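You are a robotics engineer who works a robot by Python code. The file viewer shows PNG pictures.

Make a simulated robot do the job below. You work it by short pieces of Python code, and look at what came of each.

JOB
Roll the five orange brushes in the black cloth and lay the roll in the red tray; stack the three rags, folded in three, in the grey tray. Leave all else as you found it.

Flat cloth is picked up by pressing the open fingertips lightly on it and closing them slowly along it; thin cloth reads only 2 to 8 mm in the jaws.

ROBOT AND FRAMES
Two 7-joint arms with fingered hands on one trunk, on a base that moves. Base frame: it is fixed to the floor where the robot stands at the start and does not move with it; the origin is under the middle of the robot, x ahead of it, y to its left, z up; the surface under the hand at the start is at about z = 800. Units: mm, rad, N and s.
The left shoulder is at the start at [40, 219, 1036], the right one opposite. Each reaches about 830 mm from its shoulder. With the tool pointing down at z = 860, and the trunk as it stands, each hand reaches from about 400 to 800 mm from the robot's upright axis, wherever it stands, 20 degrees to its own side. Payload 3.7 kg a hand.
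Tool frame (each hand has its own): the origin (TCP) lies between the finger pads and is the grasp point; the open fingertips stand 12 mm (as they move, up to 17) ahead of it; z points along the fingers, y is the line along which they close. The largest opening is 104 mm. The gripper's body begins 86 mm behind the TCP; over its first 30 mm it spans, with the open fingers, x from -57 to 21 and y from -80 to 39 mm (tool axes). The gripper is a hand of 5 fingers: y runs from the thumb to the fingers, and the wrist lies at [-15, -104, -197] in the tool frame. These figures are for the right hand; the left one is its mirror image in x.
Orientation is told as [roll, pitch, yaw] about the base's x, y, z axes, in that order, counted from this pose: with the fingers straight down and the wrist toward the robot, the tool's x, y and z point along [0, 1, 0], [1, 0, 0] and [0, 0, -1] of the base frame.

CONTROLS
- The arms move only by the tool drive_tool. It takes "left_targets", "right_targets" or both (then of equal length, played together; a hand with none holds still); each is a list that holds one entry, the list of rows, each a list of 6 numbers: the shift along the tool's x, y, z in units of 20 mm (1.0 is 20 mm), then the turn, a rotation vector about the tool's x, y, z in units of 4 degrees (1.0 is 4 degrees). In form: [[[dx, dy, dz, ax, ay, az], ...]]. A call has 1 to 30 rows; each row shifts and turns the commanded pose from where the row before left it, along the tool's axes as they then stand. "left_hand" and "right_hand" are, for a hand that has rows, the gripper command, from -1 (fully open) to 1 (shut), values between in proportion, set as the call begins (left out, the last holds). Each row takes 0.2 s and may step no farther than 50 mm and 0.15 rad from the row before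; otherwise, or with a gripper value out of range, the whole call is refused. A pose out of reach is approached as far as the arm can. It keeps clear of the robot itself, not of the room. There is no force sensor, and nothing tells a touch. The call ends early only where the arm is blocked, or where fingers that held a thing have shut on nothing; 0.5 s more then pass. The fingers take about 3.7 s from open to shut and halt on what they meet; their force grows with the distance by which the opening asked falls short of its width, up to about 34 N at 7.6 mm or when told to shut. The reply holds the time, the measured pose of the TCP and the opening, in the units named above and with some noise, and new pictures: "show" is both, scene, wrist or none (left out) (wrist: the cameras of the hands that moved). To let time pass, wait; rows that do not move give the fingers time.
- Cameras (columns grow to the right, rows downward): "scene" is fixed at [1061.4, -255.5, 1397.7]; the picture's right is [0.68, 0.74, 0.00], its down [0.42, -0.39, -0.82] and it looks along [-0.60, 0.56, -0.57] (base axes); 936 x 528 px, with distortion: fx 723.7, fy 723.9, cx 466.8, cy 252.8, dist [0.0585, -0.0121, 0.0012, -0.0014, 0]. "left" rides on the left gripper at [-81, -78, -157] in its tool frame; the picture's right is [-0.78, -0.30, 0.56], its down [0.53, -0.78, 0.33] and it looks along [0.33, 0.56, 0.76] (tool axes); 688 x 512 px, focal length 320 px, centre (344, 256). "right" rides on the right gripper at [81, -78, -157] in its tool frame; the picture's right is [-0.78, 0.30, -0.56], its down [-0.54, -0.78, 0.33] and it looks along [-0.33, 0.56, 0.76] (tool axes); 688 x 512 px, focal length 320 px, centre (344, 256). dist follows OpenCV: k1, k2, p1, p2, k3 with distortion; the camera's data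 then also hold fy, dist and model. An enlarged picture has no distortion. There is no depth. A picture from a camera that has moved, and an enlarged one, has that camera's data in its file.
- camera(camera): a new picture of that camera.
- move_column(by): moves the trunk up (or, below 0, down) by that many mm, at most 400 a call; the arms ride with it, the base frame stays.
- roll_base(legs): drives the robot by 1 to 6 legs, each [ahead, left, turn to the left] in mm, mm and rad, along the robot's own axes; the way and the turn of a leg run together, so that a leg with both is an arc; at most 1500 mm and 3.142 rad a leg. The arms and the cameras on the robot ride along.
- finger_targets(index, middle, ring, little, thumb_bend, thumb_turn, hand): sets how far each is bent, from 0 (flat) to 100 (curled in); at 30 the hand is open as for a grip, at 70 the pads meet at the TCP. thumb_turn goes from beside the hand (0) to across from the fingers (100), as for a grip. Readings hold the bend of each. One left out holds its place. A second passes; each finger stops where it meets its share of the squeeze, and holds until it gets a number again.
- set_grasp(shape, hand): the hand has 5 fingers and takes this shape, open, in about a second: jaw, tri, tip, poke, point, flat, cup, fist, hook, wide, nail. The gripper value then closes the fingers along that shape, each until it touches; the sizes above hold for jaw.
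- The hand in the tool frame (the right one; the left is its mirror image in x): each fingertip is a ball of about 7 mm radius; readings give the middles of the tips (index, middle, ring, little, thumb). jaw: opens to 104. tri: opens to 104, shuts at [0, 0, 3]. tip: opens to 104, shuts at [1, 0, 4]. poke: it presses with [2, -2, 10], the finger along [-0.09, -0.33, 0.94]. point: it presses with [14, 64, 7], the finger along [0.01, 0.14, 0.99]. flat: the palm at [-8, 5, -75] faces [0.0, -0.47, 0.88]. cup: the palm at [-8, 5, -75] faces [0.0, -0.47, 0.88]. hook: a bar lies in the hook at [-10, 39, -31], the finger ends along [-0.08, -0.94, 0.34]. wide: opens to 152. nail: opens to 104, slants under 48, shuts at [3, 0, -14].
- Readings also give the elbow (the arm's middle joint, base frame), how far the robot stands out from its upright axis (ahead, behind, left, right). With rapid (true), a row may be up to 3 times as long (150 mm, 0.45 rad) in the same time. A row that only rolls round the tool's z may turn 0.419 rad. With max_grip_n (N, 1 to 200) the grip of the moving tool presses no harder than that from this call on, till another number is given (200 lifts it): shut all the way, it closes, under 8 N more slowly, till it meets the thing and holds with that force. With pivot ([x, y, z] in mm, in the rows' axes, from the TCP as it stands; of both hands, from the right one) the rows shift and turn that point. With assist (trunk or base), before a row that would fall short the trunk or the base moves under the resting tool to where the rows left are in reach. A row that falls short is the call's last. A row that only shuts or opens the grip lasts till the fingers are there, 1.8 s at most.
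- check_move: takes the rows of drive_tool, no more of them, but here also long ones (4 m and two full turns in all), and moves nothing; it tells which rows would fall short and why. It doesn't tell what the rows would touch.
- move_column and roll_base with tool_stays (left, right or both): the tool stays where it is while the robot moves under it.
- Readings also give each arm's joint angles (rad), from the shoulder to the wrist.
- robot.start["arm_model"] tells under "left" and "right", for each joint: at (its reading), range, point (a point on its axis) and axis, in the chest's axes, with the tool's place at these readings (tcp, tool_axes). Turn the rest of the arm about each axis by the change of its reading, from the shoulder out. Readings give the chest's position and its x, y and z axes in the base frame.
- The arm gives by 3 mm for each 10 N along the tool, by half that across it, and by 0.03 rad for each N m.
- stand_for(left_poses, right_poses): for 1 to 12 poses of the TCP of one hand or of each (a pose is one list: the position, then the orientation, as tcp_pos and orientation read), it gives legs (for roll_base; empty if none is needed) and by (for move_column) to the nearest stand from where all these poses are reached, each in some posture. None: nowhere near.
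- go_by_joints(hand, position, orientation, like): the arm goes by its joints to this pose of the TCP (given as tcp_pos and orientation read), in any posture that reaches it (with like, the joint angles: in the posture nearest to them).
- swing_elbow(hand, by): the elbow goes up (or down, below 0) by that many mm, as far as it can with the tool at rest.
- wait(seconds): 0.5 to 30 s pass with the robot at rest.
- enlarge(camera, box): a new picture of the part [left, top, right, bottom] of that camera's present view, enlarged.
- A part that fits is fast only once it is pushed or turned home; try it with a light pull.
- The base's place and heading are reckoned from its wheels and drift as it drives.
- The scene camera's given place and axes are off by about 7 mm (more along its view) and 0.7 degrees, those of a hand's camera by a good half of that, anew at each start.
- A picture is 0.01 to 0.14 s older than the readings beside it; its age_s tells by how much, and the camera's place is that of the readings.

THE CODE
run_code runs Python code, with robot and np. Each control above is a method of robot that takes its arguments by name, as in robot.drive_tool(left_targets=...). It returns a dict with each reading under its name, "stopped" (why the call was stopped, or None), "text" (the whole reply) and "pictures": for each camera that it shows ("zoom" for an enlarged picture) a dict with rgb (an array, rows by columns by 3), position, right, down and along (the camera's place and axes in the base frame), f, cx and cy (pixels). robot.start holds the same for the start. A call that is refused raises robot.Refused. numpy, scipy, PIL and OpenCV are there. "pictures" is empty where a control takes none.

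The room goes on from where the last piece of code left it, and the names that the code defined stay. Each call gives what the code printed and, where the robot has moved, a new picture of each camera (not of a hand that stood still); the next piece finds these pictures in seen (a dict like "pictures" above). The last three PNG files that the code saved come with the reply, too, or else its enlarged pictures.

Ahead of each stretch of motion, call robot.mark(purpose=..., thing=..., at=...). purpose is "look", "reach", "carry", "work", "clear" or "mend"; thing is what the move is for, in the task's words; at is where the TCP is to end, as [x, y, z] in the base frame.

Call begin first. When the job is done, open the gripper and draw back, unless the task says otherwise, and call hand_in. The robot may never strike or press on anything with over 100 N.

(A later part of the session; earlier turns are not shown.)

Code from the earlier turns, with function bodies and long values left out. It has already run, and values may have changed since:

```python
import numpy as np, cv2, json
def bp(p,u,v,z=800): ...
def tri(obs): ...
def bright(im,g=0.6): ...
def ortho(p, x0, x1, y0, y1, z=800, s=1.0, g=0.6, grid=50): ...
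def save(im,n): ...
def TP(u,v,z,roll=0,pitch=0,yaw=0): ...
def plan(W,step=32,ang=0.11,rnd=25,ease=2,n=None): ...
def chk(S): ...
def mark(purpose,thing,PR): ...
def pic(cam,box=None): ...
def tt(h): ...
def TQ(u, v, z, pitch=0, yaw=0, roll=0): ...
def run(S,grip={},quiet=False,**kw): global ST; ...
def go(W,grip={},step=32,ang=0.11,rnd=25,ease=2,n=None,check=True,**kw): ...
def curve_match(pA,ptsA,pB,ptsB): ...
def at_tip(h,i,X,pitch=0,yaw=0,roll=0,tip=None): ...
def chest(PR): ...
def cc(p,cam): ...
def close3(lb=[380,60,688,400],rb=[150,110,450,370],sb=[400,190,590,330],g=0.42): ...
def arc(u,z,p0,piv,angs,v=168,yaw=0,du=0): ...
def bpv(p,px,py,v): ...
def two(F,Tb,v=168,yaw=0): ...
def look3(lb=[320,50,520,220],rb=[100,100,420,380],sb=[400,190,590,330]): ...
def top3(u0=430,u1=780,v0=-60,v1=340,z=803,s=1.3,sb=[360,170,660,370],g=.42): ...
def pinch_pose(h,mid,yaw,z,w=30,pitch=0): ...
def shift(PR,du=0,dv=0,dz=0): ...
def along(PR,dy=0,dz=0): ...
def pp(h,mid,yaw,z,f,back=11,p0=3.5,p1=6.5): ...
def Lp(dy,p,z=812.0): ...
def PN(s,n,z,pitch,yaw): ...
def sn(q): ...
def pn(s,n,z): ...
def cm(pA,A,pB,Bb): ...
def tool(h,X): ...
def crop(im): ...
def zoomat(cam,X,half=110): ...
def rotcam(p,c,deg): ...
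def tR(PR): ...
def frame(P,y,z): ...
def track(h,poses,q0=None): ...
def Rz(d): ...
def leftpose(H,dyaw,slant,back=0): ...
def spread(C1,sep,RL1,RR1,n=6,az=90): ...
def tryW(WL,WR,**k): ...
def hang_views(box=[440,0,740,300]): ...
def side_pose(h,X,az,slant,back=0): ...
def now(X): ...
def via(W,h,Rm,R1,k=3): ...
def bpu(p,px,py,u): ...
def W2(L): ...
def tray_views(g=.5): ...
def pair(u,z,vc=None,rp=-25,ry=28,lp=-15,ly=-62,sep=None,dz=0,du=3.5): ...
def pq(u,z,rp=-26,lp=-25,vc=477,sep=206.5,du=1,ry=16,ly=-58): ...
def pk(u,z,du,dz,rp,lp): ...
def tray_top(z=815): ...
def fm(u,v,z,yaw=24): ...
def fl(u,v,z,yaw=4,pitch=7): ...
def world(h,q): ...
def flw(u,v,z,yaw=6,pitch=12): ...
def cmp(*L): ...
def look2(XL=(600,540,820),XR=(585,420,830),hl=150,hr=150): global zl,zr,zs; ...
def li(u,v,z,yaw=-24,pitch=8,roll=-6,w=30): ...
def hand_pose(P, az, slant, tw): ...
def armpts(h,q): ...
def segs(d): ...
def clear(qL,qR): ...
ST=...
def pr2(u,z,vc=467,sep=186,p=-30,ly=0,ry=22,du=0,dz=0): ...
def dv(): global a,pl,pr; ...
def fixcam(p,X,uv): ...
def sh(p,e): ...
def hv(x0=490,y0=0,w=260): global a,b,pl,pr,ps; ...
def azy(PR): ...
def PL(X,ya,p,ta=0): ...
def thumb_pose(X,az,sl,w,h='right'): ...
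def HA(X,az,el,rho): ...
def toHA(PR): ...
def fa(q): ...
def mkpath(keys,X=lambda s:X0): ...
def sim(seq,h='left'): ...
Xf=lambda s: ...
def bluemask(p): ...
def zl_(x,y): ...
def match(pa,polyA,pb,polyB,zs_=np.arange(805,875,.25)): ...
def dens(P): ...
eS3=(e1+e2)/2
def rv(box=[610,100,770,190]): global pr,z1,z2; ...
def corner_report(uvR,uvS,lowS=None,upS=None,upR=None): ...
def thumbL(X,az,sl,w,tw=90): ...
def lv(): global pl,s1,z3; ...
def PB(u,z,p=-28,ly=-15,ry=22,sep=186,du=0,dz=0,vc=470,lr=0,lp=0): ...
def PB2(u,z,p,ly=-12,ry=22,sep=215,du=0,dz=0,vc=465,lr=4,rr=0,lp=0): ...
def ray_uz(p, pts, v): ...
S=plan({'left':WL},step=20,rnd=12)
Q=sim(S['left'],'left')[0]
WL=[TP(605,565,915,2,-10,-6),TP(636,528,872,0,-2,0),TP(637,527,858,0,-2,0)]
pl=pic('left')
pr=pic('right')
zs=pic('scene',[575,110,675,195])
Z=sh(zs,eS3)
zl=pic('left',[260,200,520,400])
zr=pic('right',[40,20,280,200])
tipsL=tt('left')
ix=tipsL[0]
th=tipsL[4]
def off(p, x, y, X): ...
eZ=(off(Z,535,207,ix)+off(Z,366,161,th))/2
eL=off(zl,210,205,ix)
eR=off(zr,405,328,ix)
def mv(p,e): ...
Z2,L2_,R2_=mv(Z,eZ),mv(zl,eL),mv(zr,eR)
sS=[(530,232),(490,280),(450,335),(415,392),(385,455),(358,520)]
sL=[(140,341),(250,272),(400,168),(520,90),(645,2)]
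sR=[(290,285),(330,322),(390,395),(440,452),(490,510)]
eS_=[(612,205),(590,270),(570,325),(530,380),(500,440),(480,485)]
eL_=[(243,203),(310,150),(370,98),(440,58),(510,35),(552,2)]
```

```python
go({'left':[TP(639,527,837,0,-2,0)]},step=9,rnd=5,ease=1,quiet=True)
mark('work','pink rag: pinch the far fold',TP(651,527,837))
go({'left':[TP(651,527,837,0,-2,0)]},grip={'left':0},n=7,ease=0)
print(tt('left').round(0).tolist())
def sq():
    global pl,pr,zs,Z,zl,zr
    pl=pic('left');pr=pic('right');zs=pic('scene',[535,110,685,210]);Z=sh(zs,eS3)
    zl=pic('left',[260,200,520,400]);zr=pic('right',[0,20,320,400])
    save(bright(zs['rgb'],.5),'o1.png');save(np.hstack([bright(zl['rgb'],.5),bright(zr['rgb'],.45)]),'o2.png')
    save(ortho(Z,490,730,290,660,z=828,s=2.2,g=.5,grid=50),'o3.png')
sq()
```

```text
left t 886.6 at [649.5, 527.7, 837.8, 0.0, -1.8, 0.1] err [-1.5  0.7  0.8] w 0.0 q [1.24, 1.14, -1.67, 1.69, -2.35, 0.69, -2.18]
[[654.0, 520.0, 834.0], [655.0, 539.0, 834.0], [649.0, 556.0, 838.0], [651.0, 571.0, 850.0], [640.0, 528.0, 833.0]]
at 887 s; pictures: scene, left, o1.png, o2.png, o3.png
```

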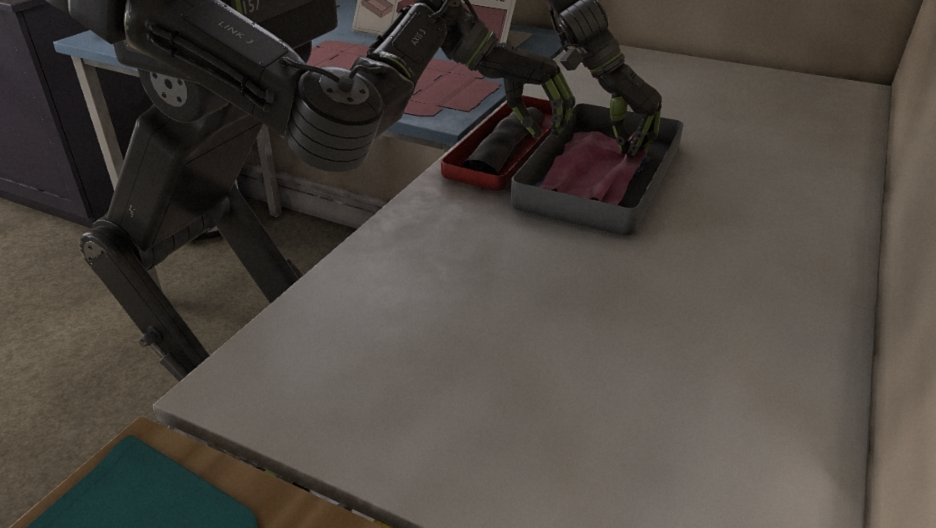

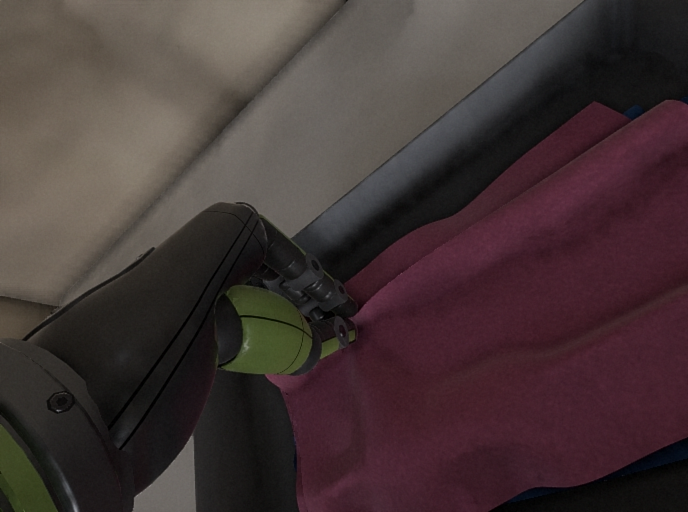

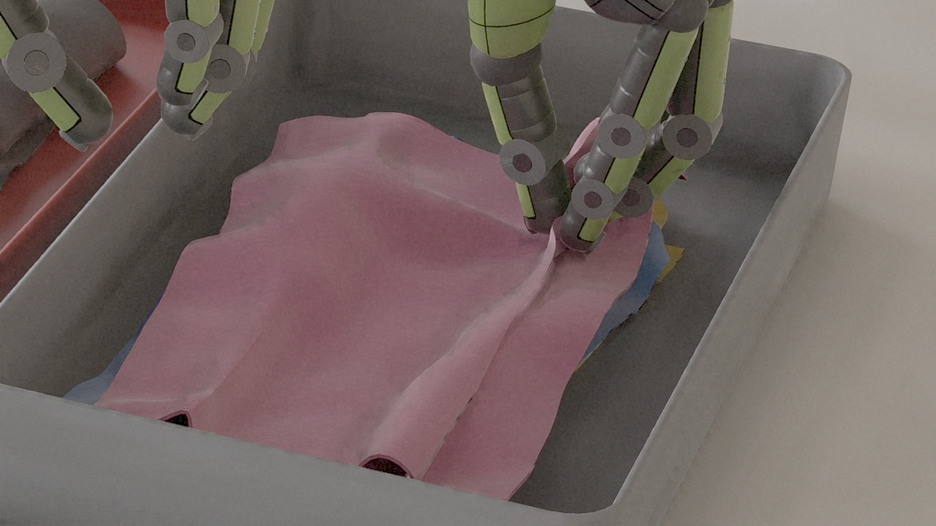

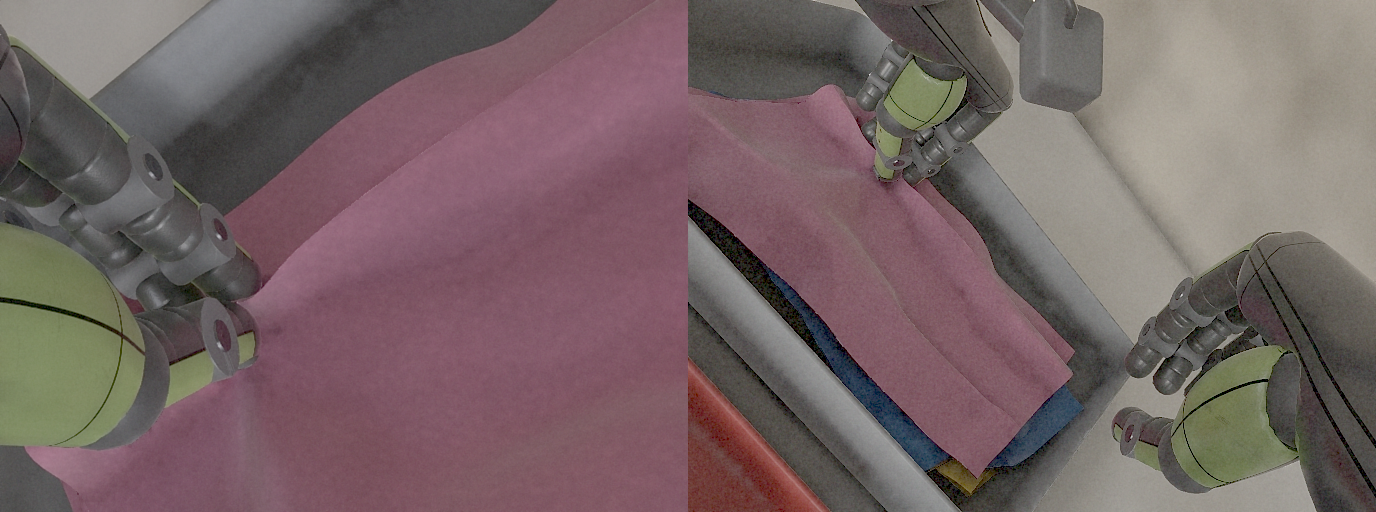

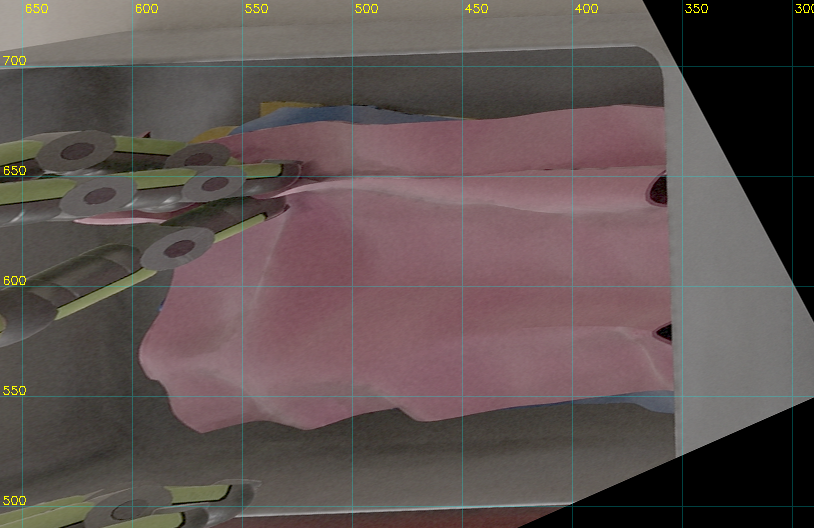

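```python
WL=[TP(659,527,842,0,-2,-0.5),TP(672,527,842,0,-3,-1.5)]
mark('work','pink rag: square the far fold',WL[-1])
go({'left':WL},step=6,rnd=5,ease=1)
sq()
```

```text
left t 888.7 at [670.6, 527.8, 842.6, -0.0, -3.0, -1.3] err [-1.4  0.8  0.6] w 0.0 q [1.26, 1.1, -1.67, 1.62, -2.31, 0.66, -2.25]
at 889 s; pictures: scene, left, o1.png, o2.png, o3.png
```

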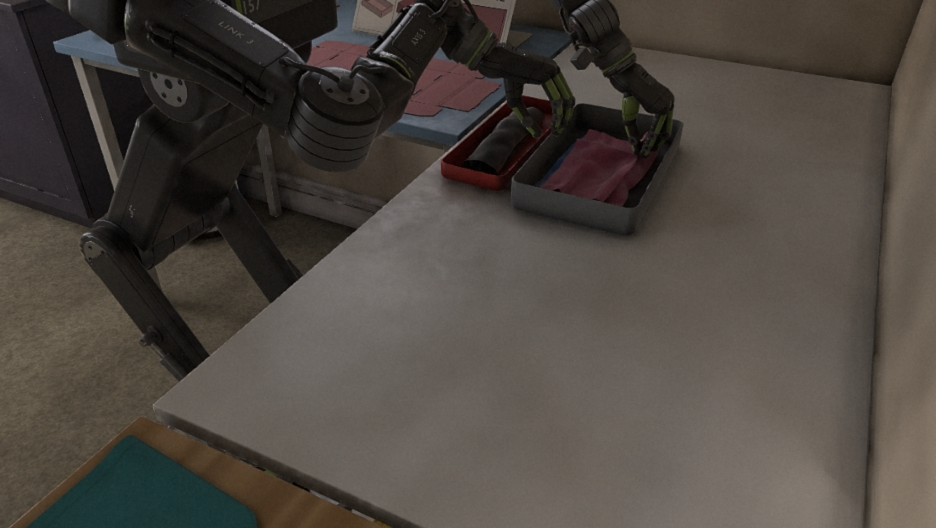

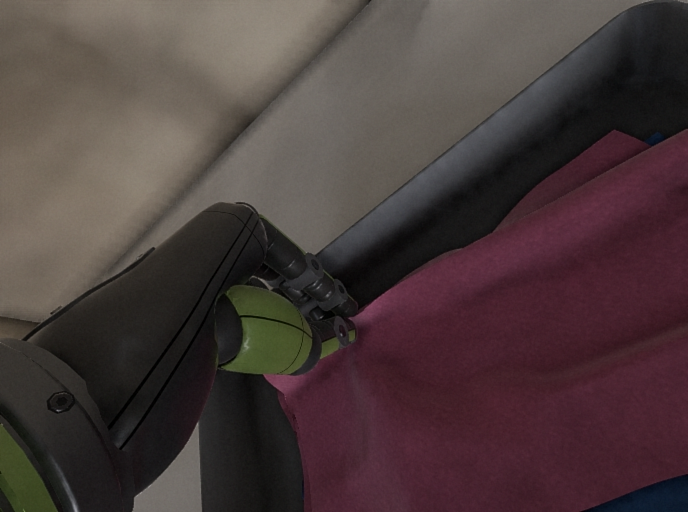

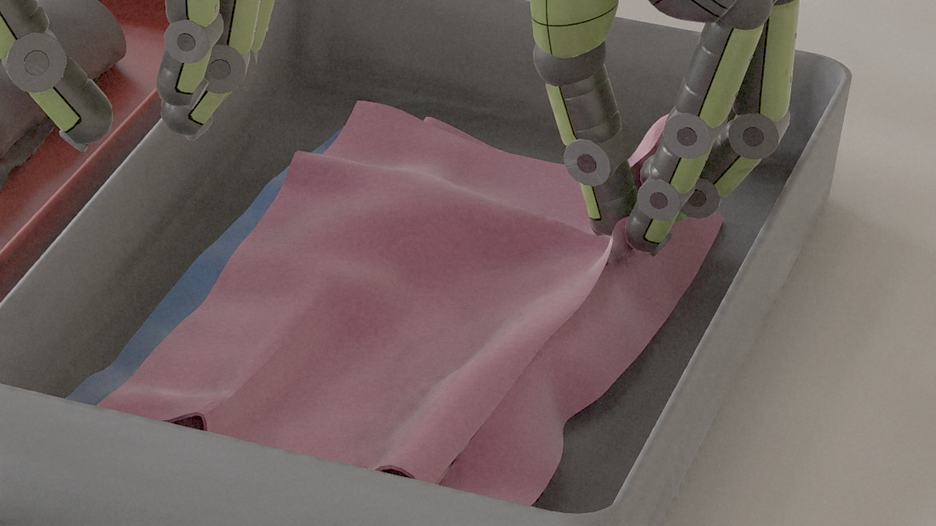

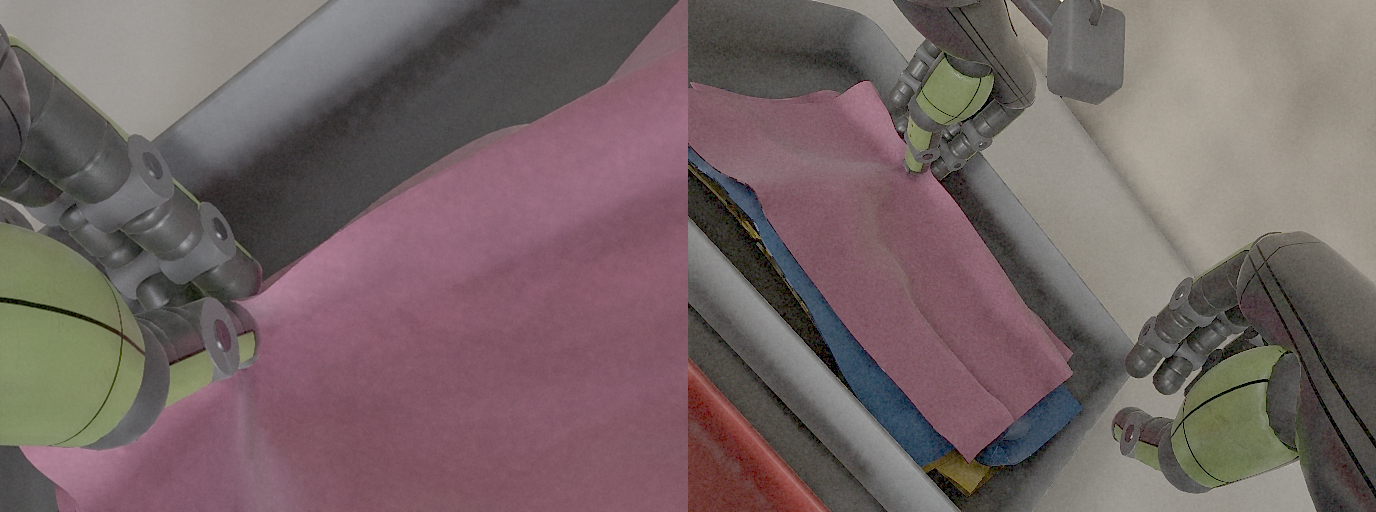

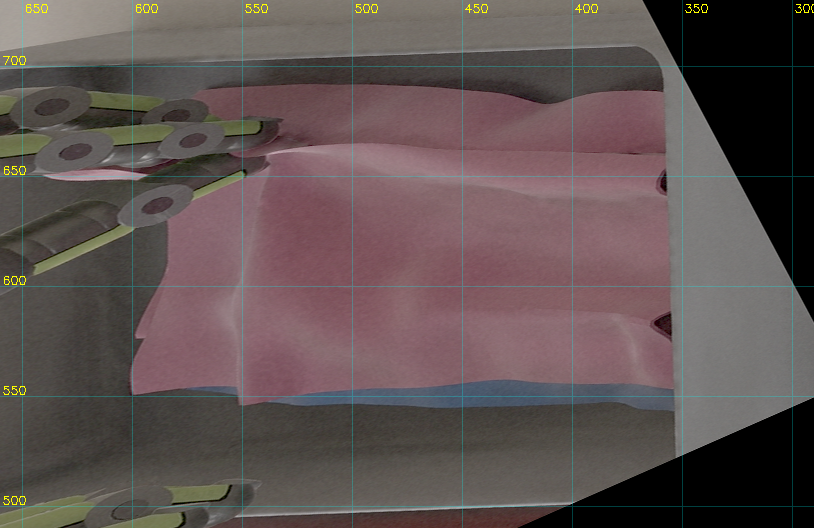

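```python
z1=pic('scene',[610,130,670,164]);z2=pic('right',[190,60,290,135]);z3=pic('left',[320,270,400,330])
save(bright(z1['rgb'],.55),'o1.png');save(np.hstack([bright(z3['rgb'],.5),bright(z2['rgb'],.45)]),'o2.png')
z4=pic('right',[150,260,310,400]);save(bright(z4['rgb'],.45),'o3.png');print(ST['left_width'],ST['left_bend'])
```

```text
0.0 [68.0, 71.0, 72.0, 72.0, 70.0, 100.0]
at 889 s; pictures: o1.png, o2.png, o3.png
```

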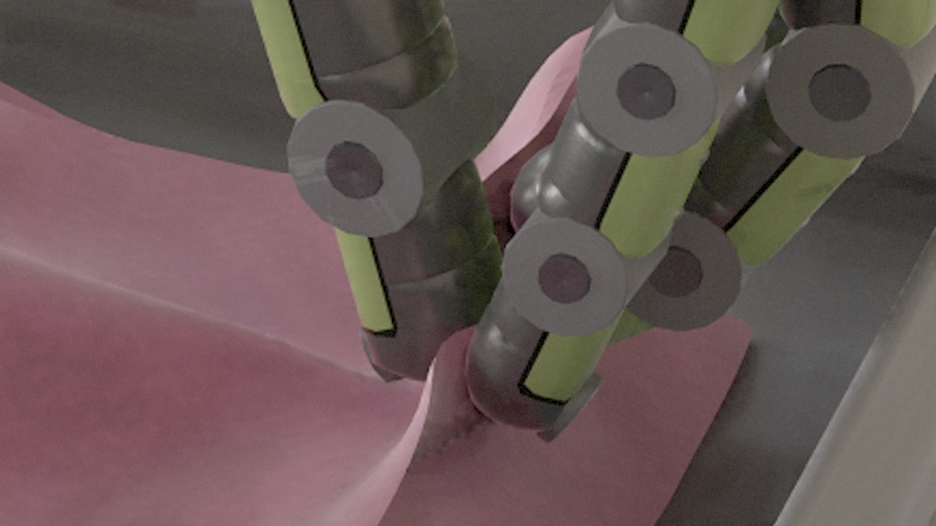

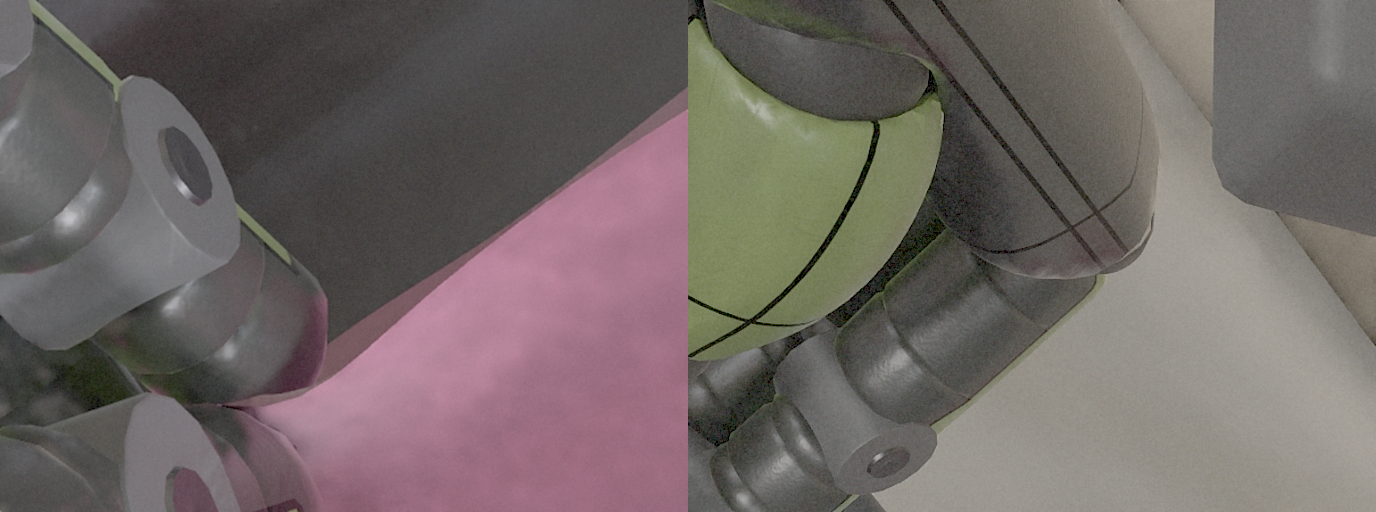

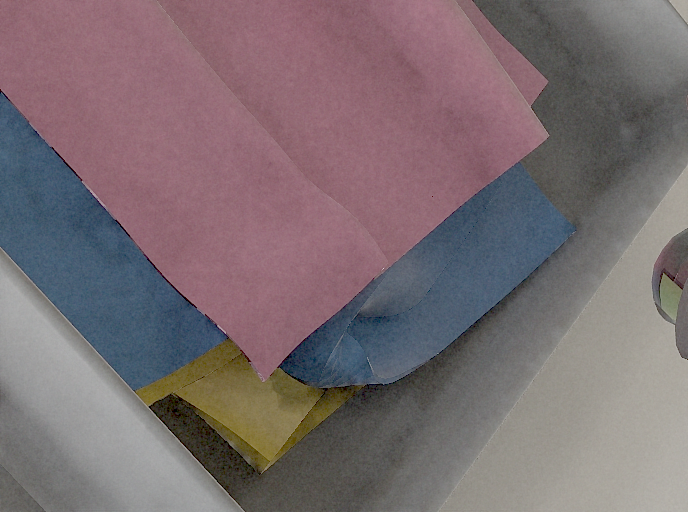

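```python
mark('clear','pink rag: let go',TP(655,540,930))
go({'left':[TP(671,527,846,0,-5,-1.5)]},grip={'left':18},n=4,ease=0,quiet=True)
go({'left':[TP(671,528,872,0,-8,-2),TP(650,545,935,1,-14,-5)]},step=18,rnd=12)
sq()
zl=pic('left');save(np.hstack([bright(zl['rgb'],.5),bright(zr['rgb'],.45)]),'o2.png')
```

```text
left t 892.0 at [648.1, 546.0, 935.9, 1.1, -13.8, -4.9] err [-1.9  1.   0.9] w 18.0 q [1.31, 1.35, -1.58, 1.88, -2.38, 0.63, -2.27]
at 892 s; pictures: scene, left, o1.png, o3.png, o2.png
```

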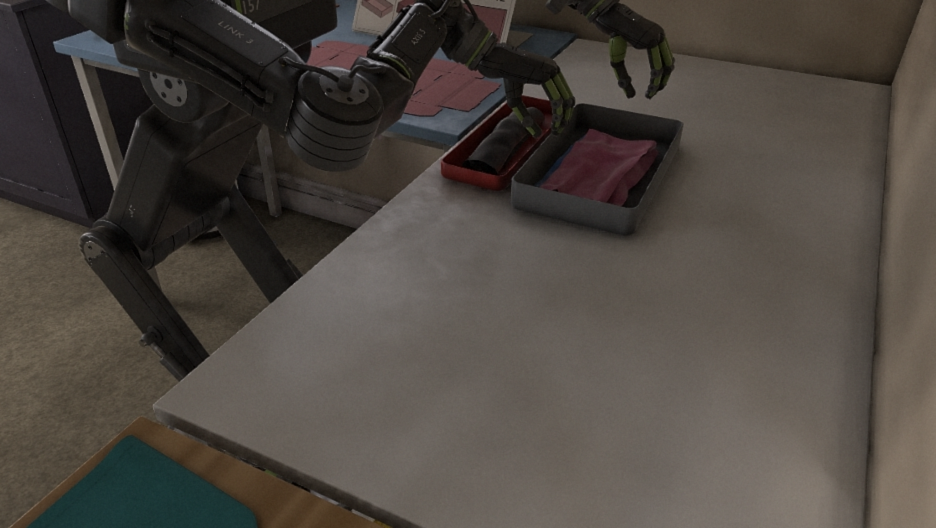

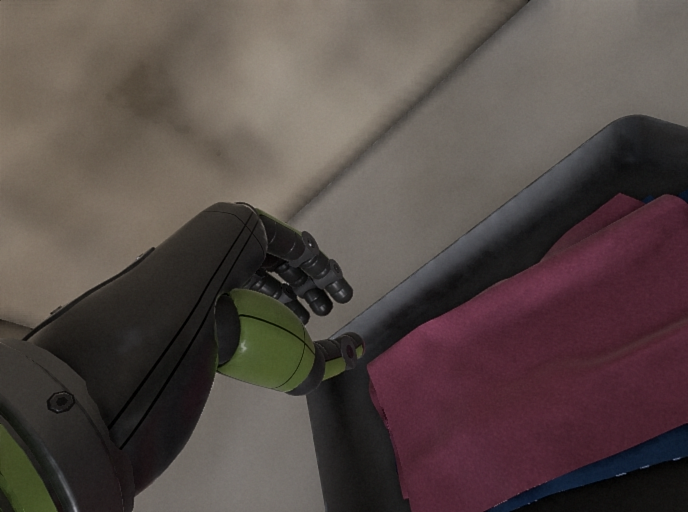

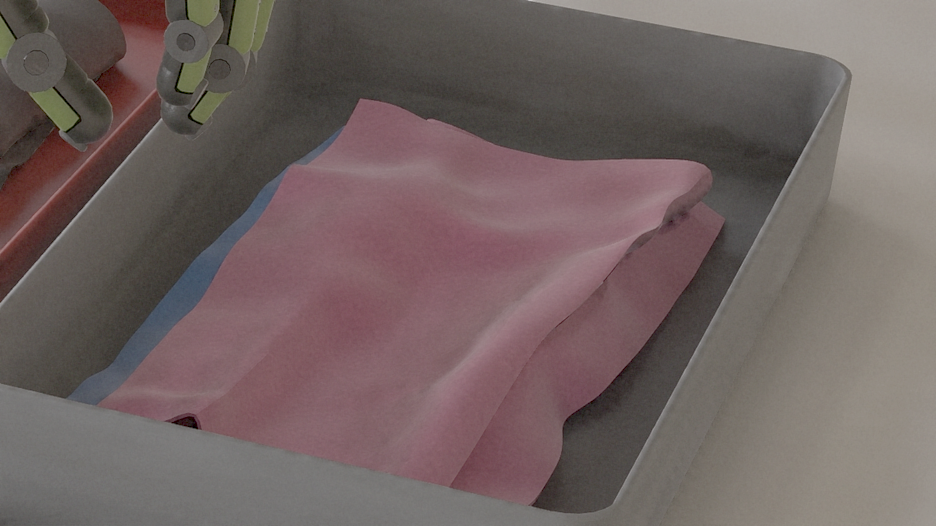

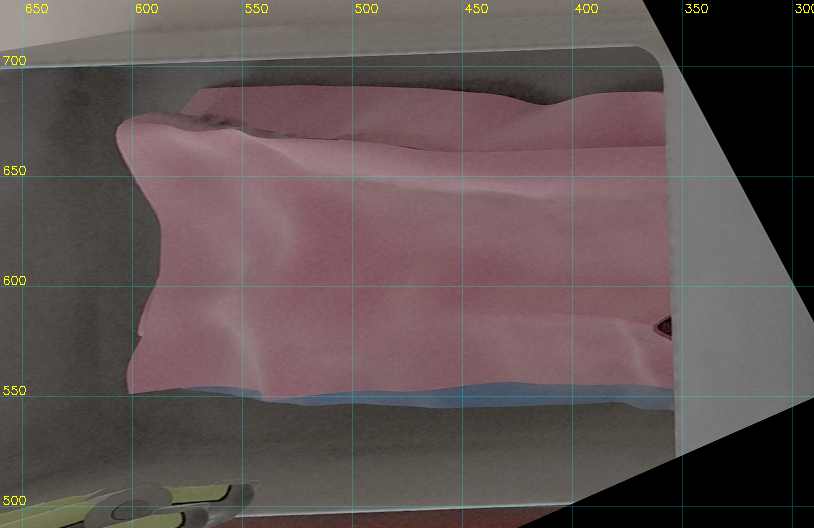

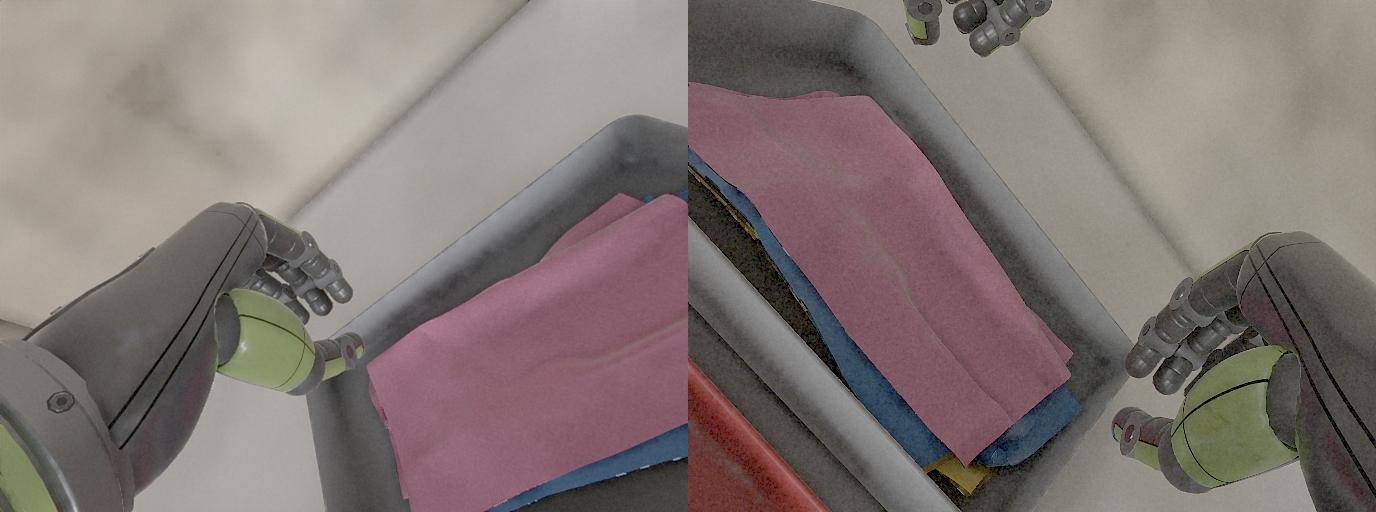

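```python
WL=[TP(560,600,1030,2,-20,-6)];WR=[TP(520,290,1030,0,-22,20)]
S,t=tryW(WL,WR,step=14,ease=2);print(t,len(S['left']))
QL=sim(S['left'],'left')[0];QR=sim(S['right'],'right')[0];print([clear(x,y)[0] for x,y in zip(QL[::3],QR[::3])],QL[-1].round(2),QR[-1].round(2))
assert t.startswith('every row')
mark('clear','hands clear of the trays',WL[-1])
run(S,{'left':104,'right':104})
pl=pic('left');pr=pic('right');ps=pic('scene');a=pic('scene',[430,80,700,240])
save(bright(a['rgb'],.5),'o1.png');save(np.hstack([bright(pl['rgb'],.5),bright(pr['rgb'],.45)]),'o2.png')
s0=robot.start['pictures']['scene']['rgb'];save(np.vstack([bright(s0,.55),bright(ps['rgb'],.55)]),'o3.png')
```

```text
every row is in reach 13
[(150, 'cam', 'cam'), (155, 'cam', 'cam'), (170, 'cam', 'cam'), (190, 'cam', 'cam'), (211, 'cam', 'cam')] [ 1.4   1.78 -1.48  2.14 -2.07  0.56 -2.6 ] [ 1.2   0.08 -1.38  2.13  0.26 -1.78  1.31]
left t 895.0 at [558.2, 601.0, 1030.4, 1.8, -19.7, -5.9] err [-1.8  1.   0.4] w 98.3 q [1.38, 1.78, -1.46, 2.14, -2.05, 0.56, -2.6]
right t 895.0 at [518.3, 288.9, 1030.6, -0.3, -22.0, 20.0] err [-1.7 -1.1  0.6] w 98.0 q [1.19, 0.08, -1.37, 2.14, 0.26, -1.79, 1.3]
at 895 s; pictures: scene, right, left, o1.png, o2.png, o3.png
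```

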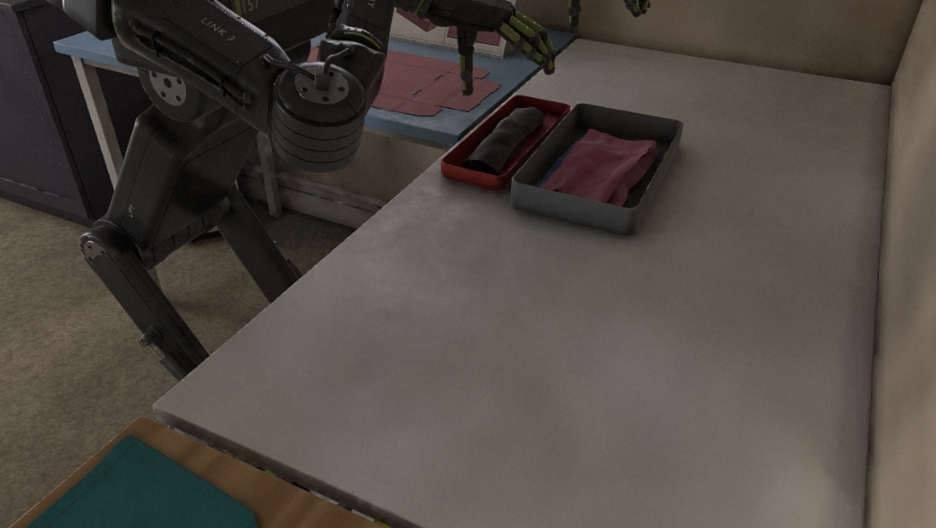

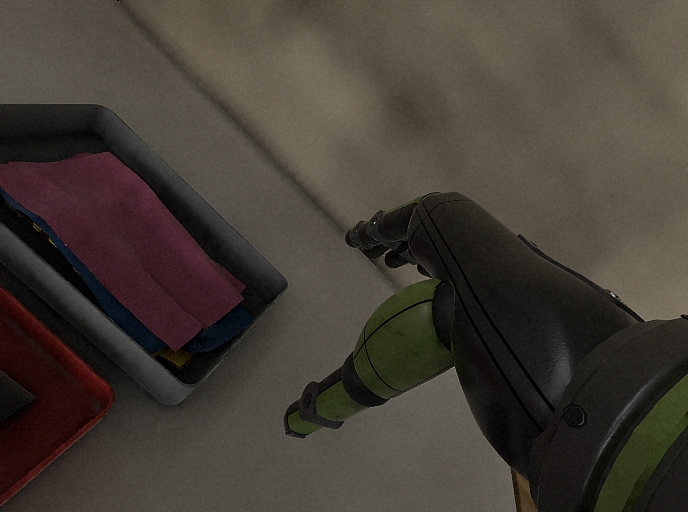

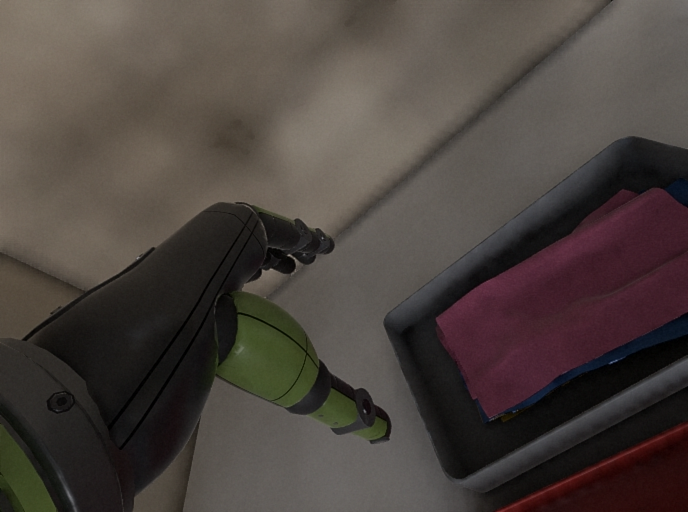

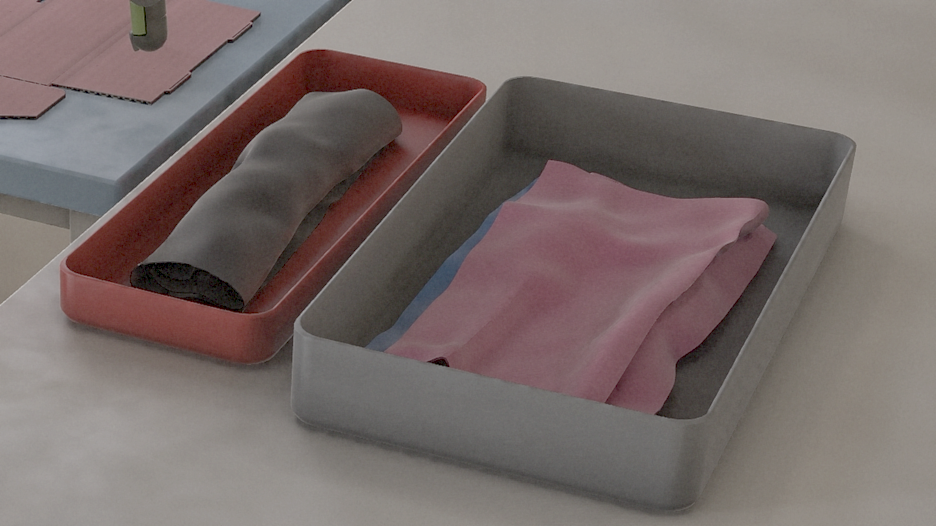

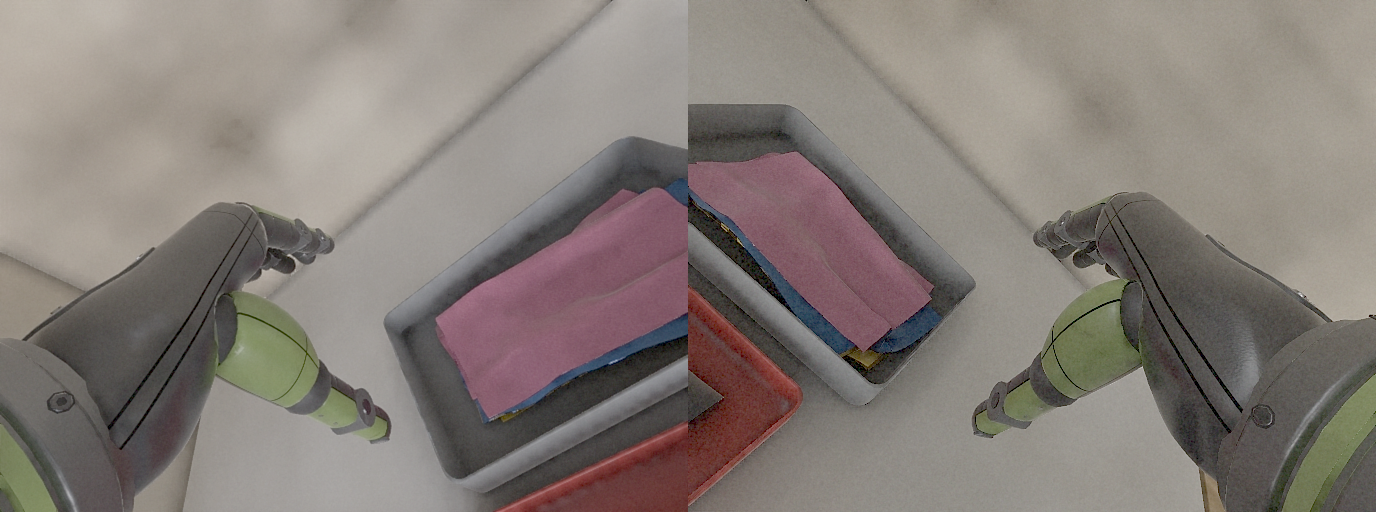

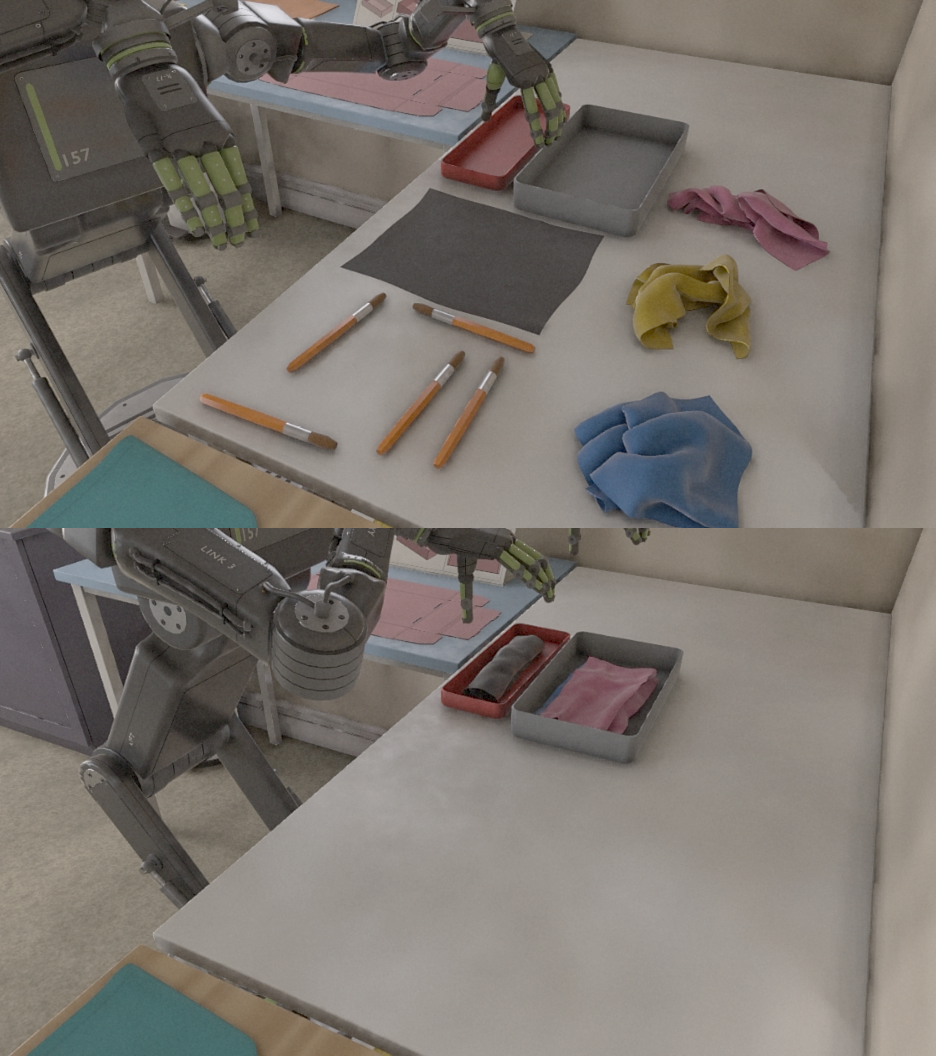

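```python
robot.wait(seconds=2)
a2=pic('scene',[430,80,700,240]);A=sh(a2,eS3)
d=np.abs(a2['rgb'].astype(int)-a['rgb'].astype(int)).max(2);print('changed px',(d>25).sum())
print('near-left',tri([(A,550,160),(pl,491,418)]))
print('fold2-left',tri([(A,764,204),(pl,436,318),(pr,108,152)]))
print('near-right',tri([(A,386,353),(pr,175,351)]))
print('far-right',tri([(pl,623,190),(pr,245,286)]))
save(ortho(pr,490,730,290,660,z=828,s=2.2,g=.45,grid=50),'o1.png');save(ortho(pl,490,730,290,660,z=828,s=2.2,g=.5,grid=50),'o2.png')
save(bright(pic('scene',[440,90,580,190])['rgb'],.5),'o3.png')
```

```text
changed px 49
near-left (array([554.28115572, 594.79266034, 831.37290468]), [0.3, 0.3])
fold2-left (array([673.56870914, 599.1235822 , 834.31143009]), [4.2, 6.5, 8.6])
near-right (array([553.48946721, 357.29063759, 825.59480701]), [0.2, 0.2])
far-right (array([673.78721917, 364.82253441, 836.39613493]), [2.1, 2.1])
at 897 s; pictures: scene, o1.png, o2.png, o3.png
```

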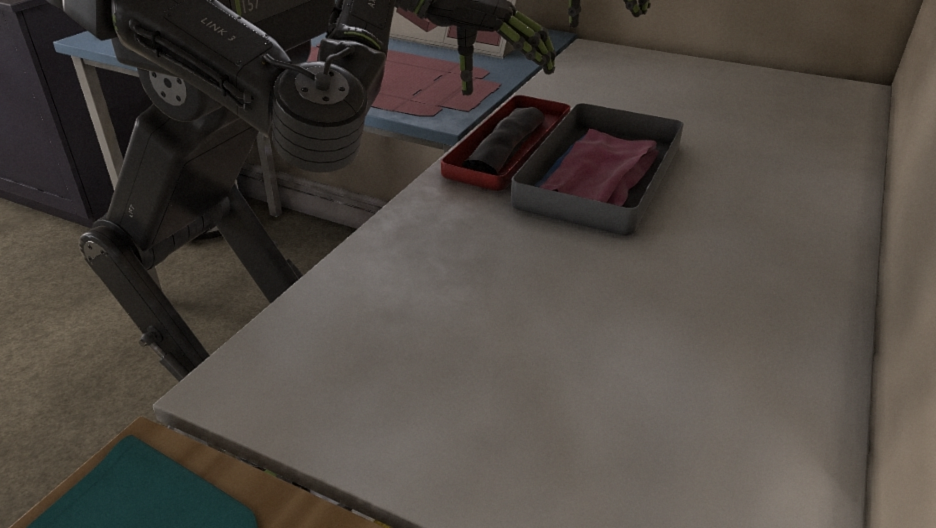

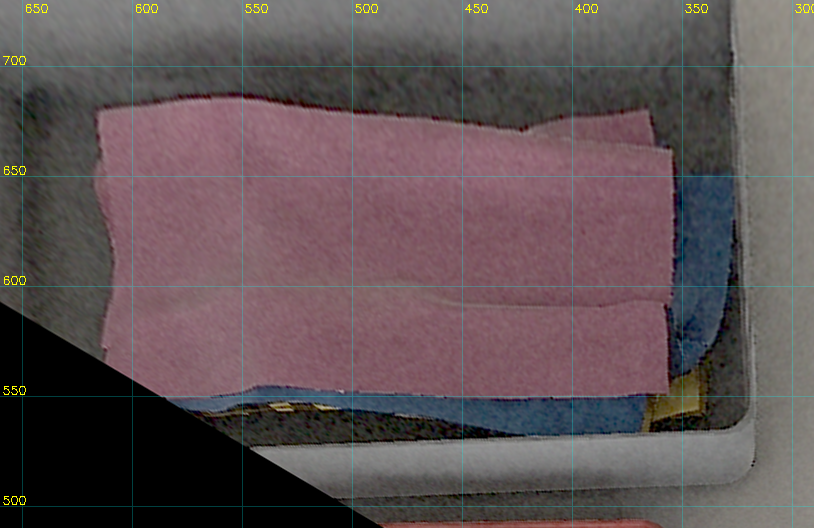

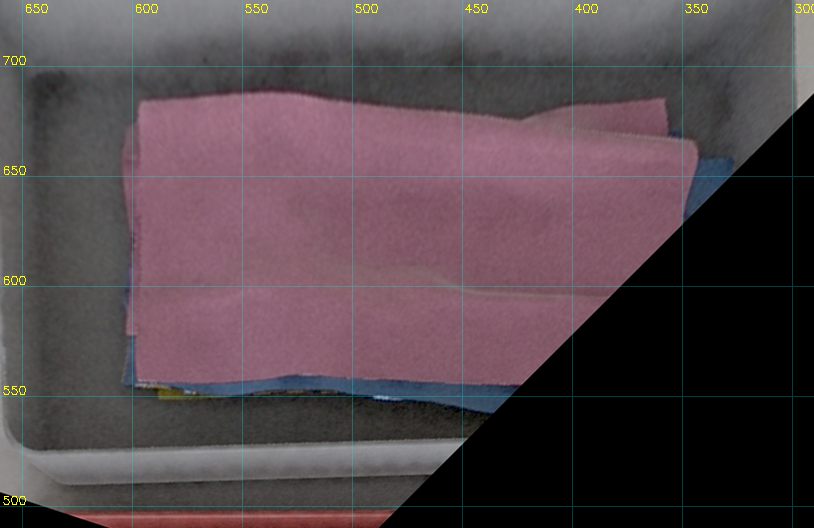

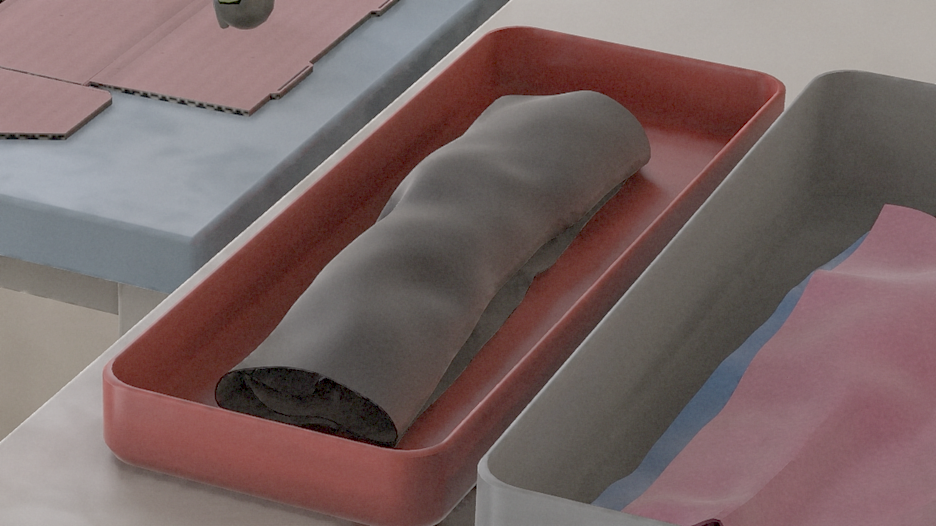

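Request:
hand_in()

```text
Handed in.
```

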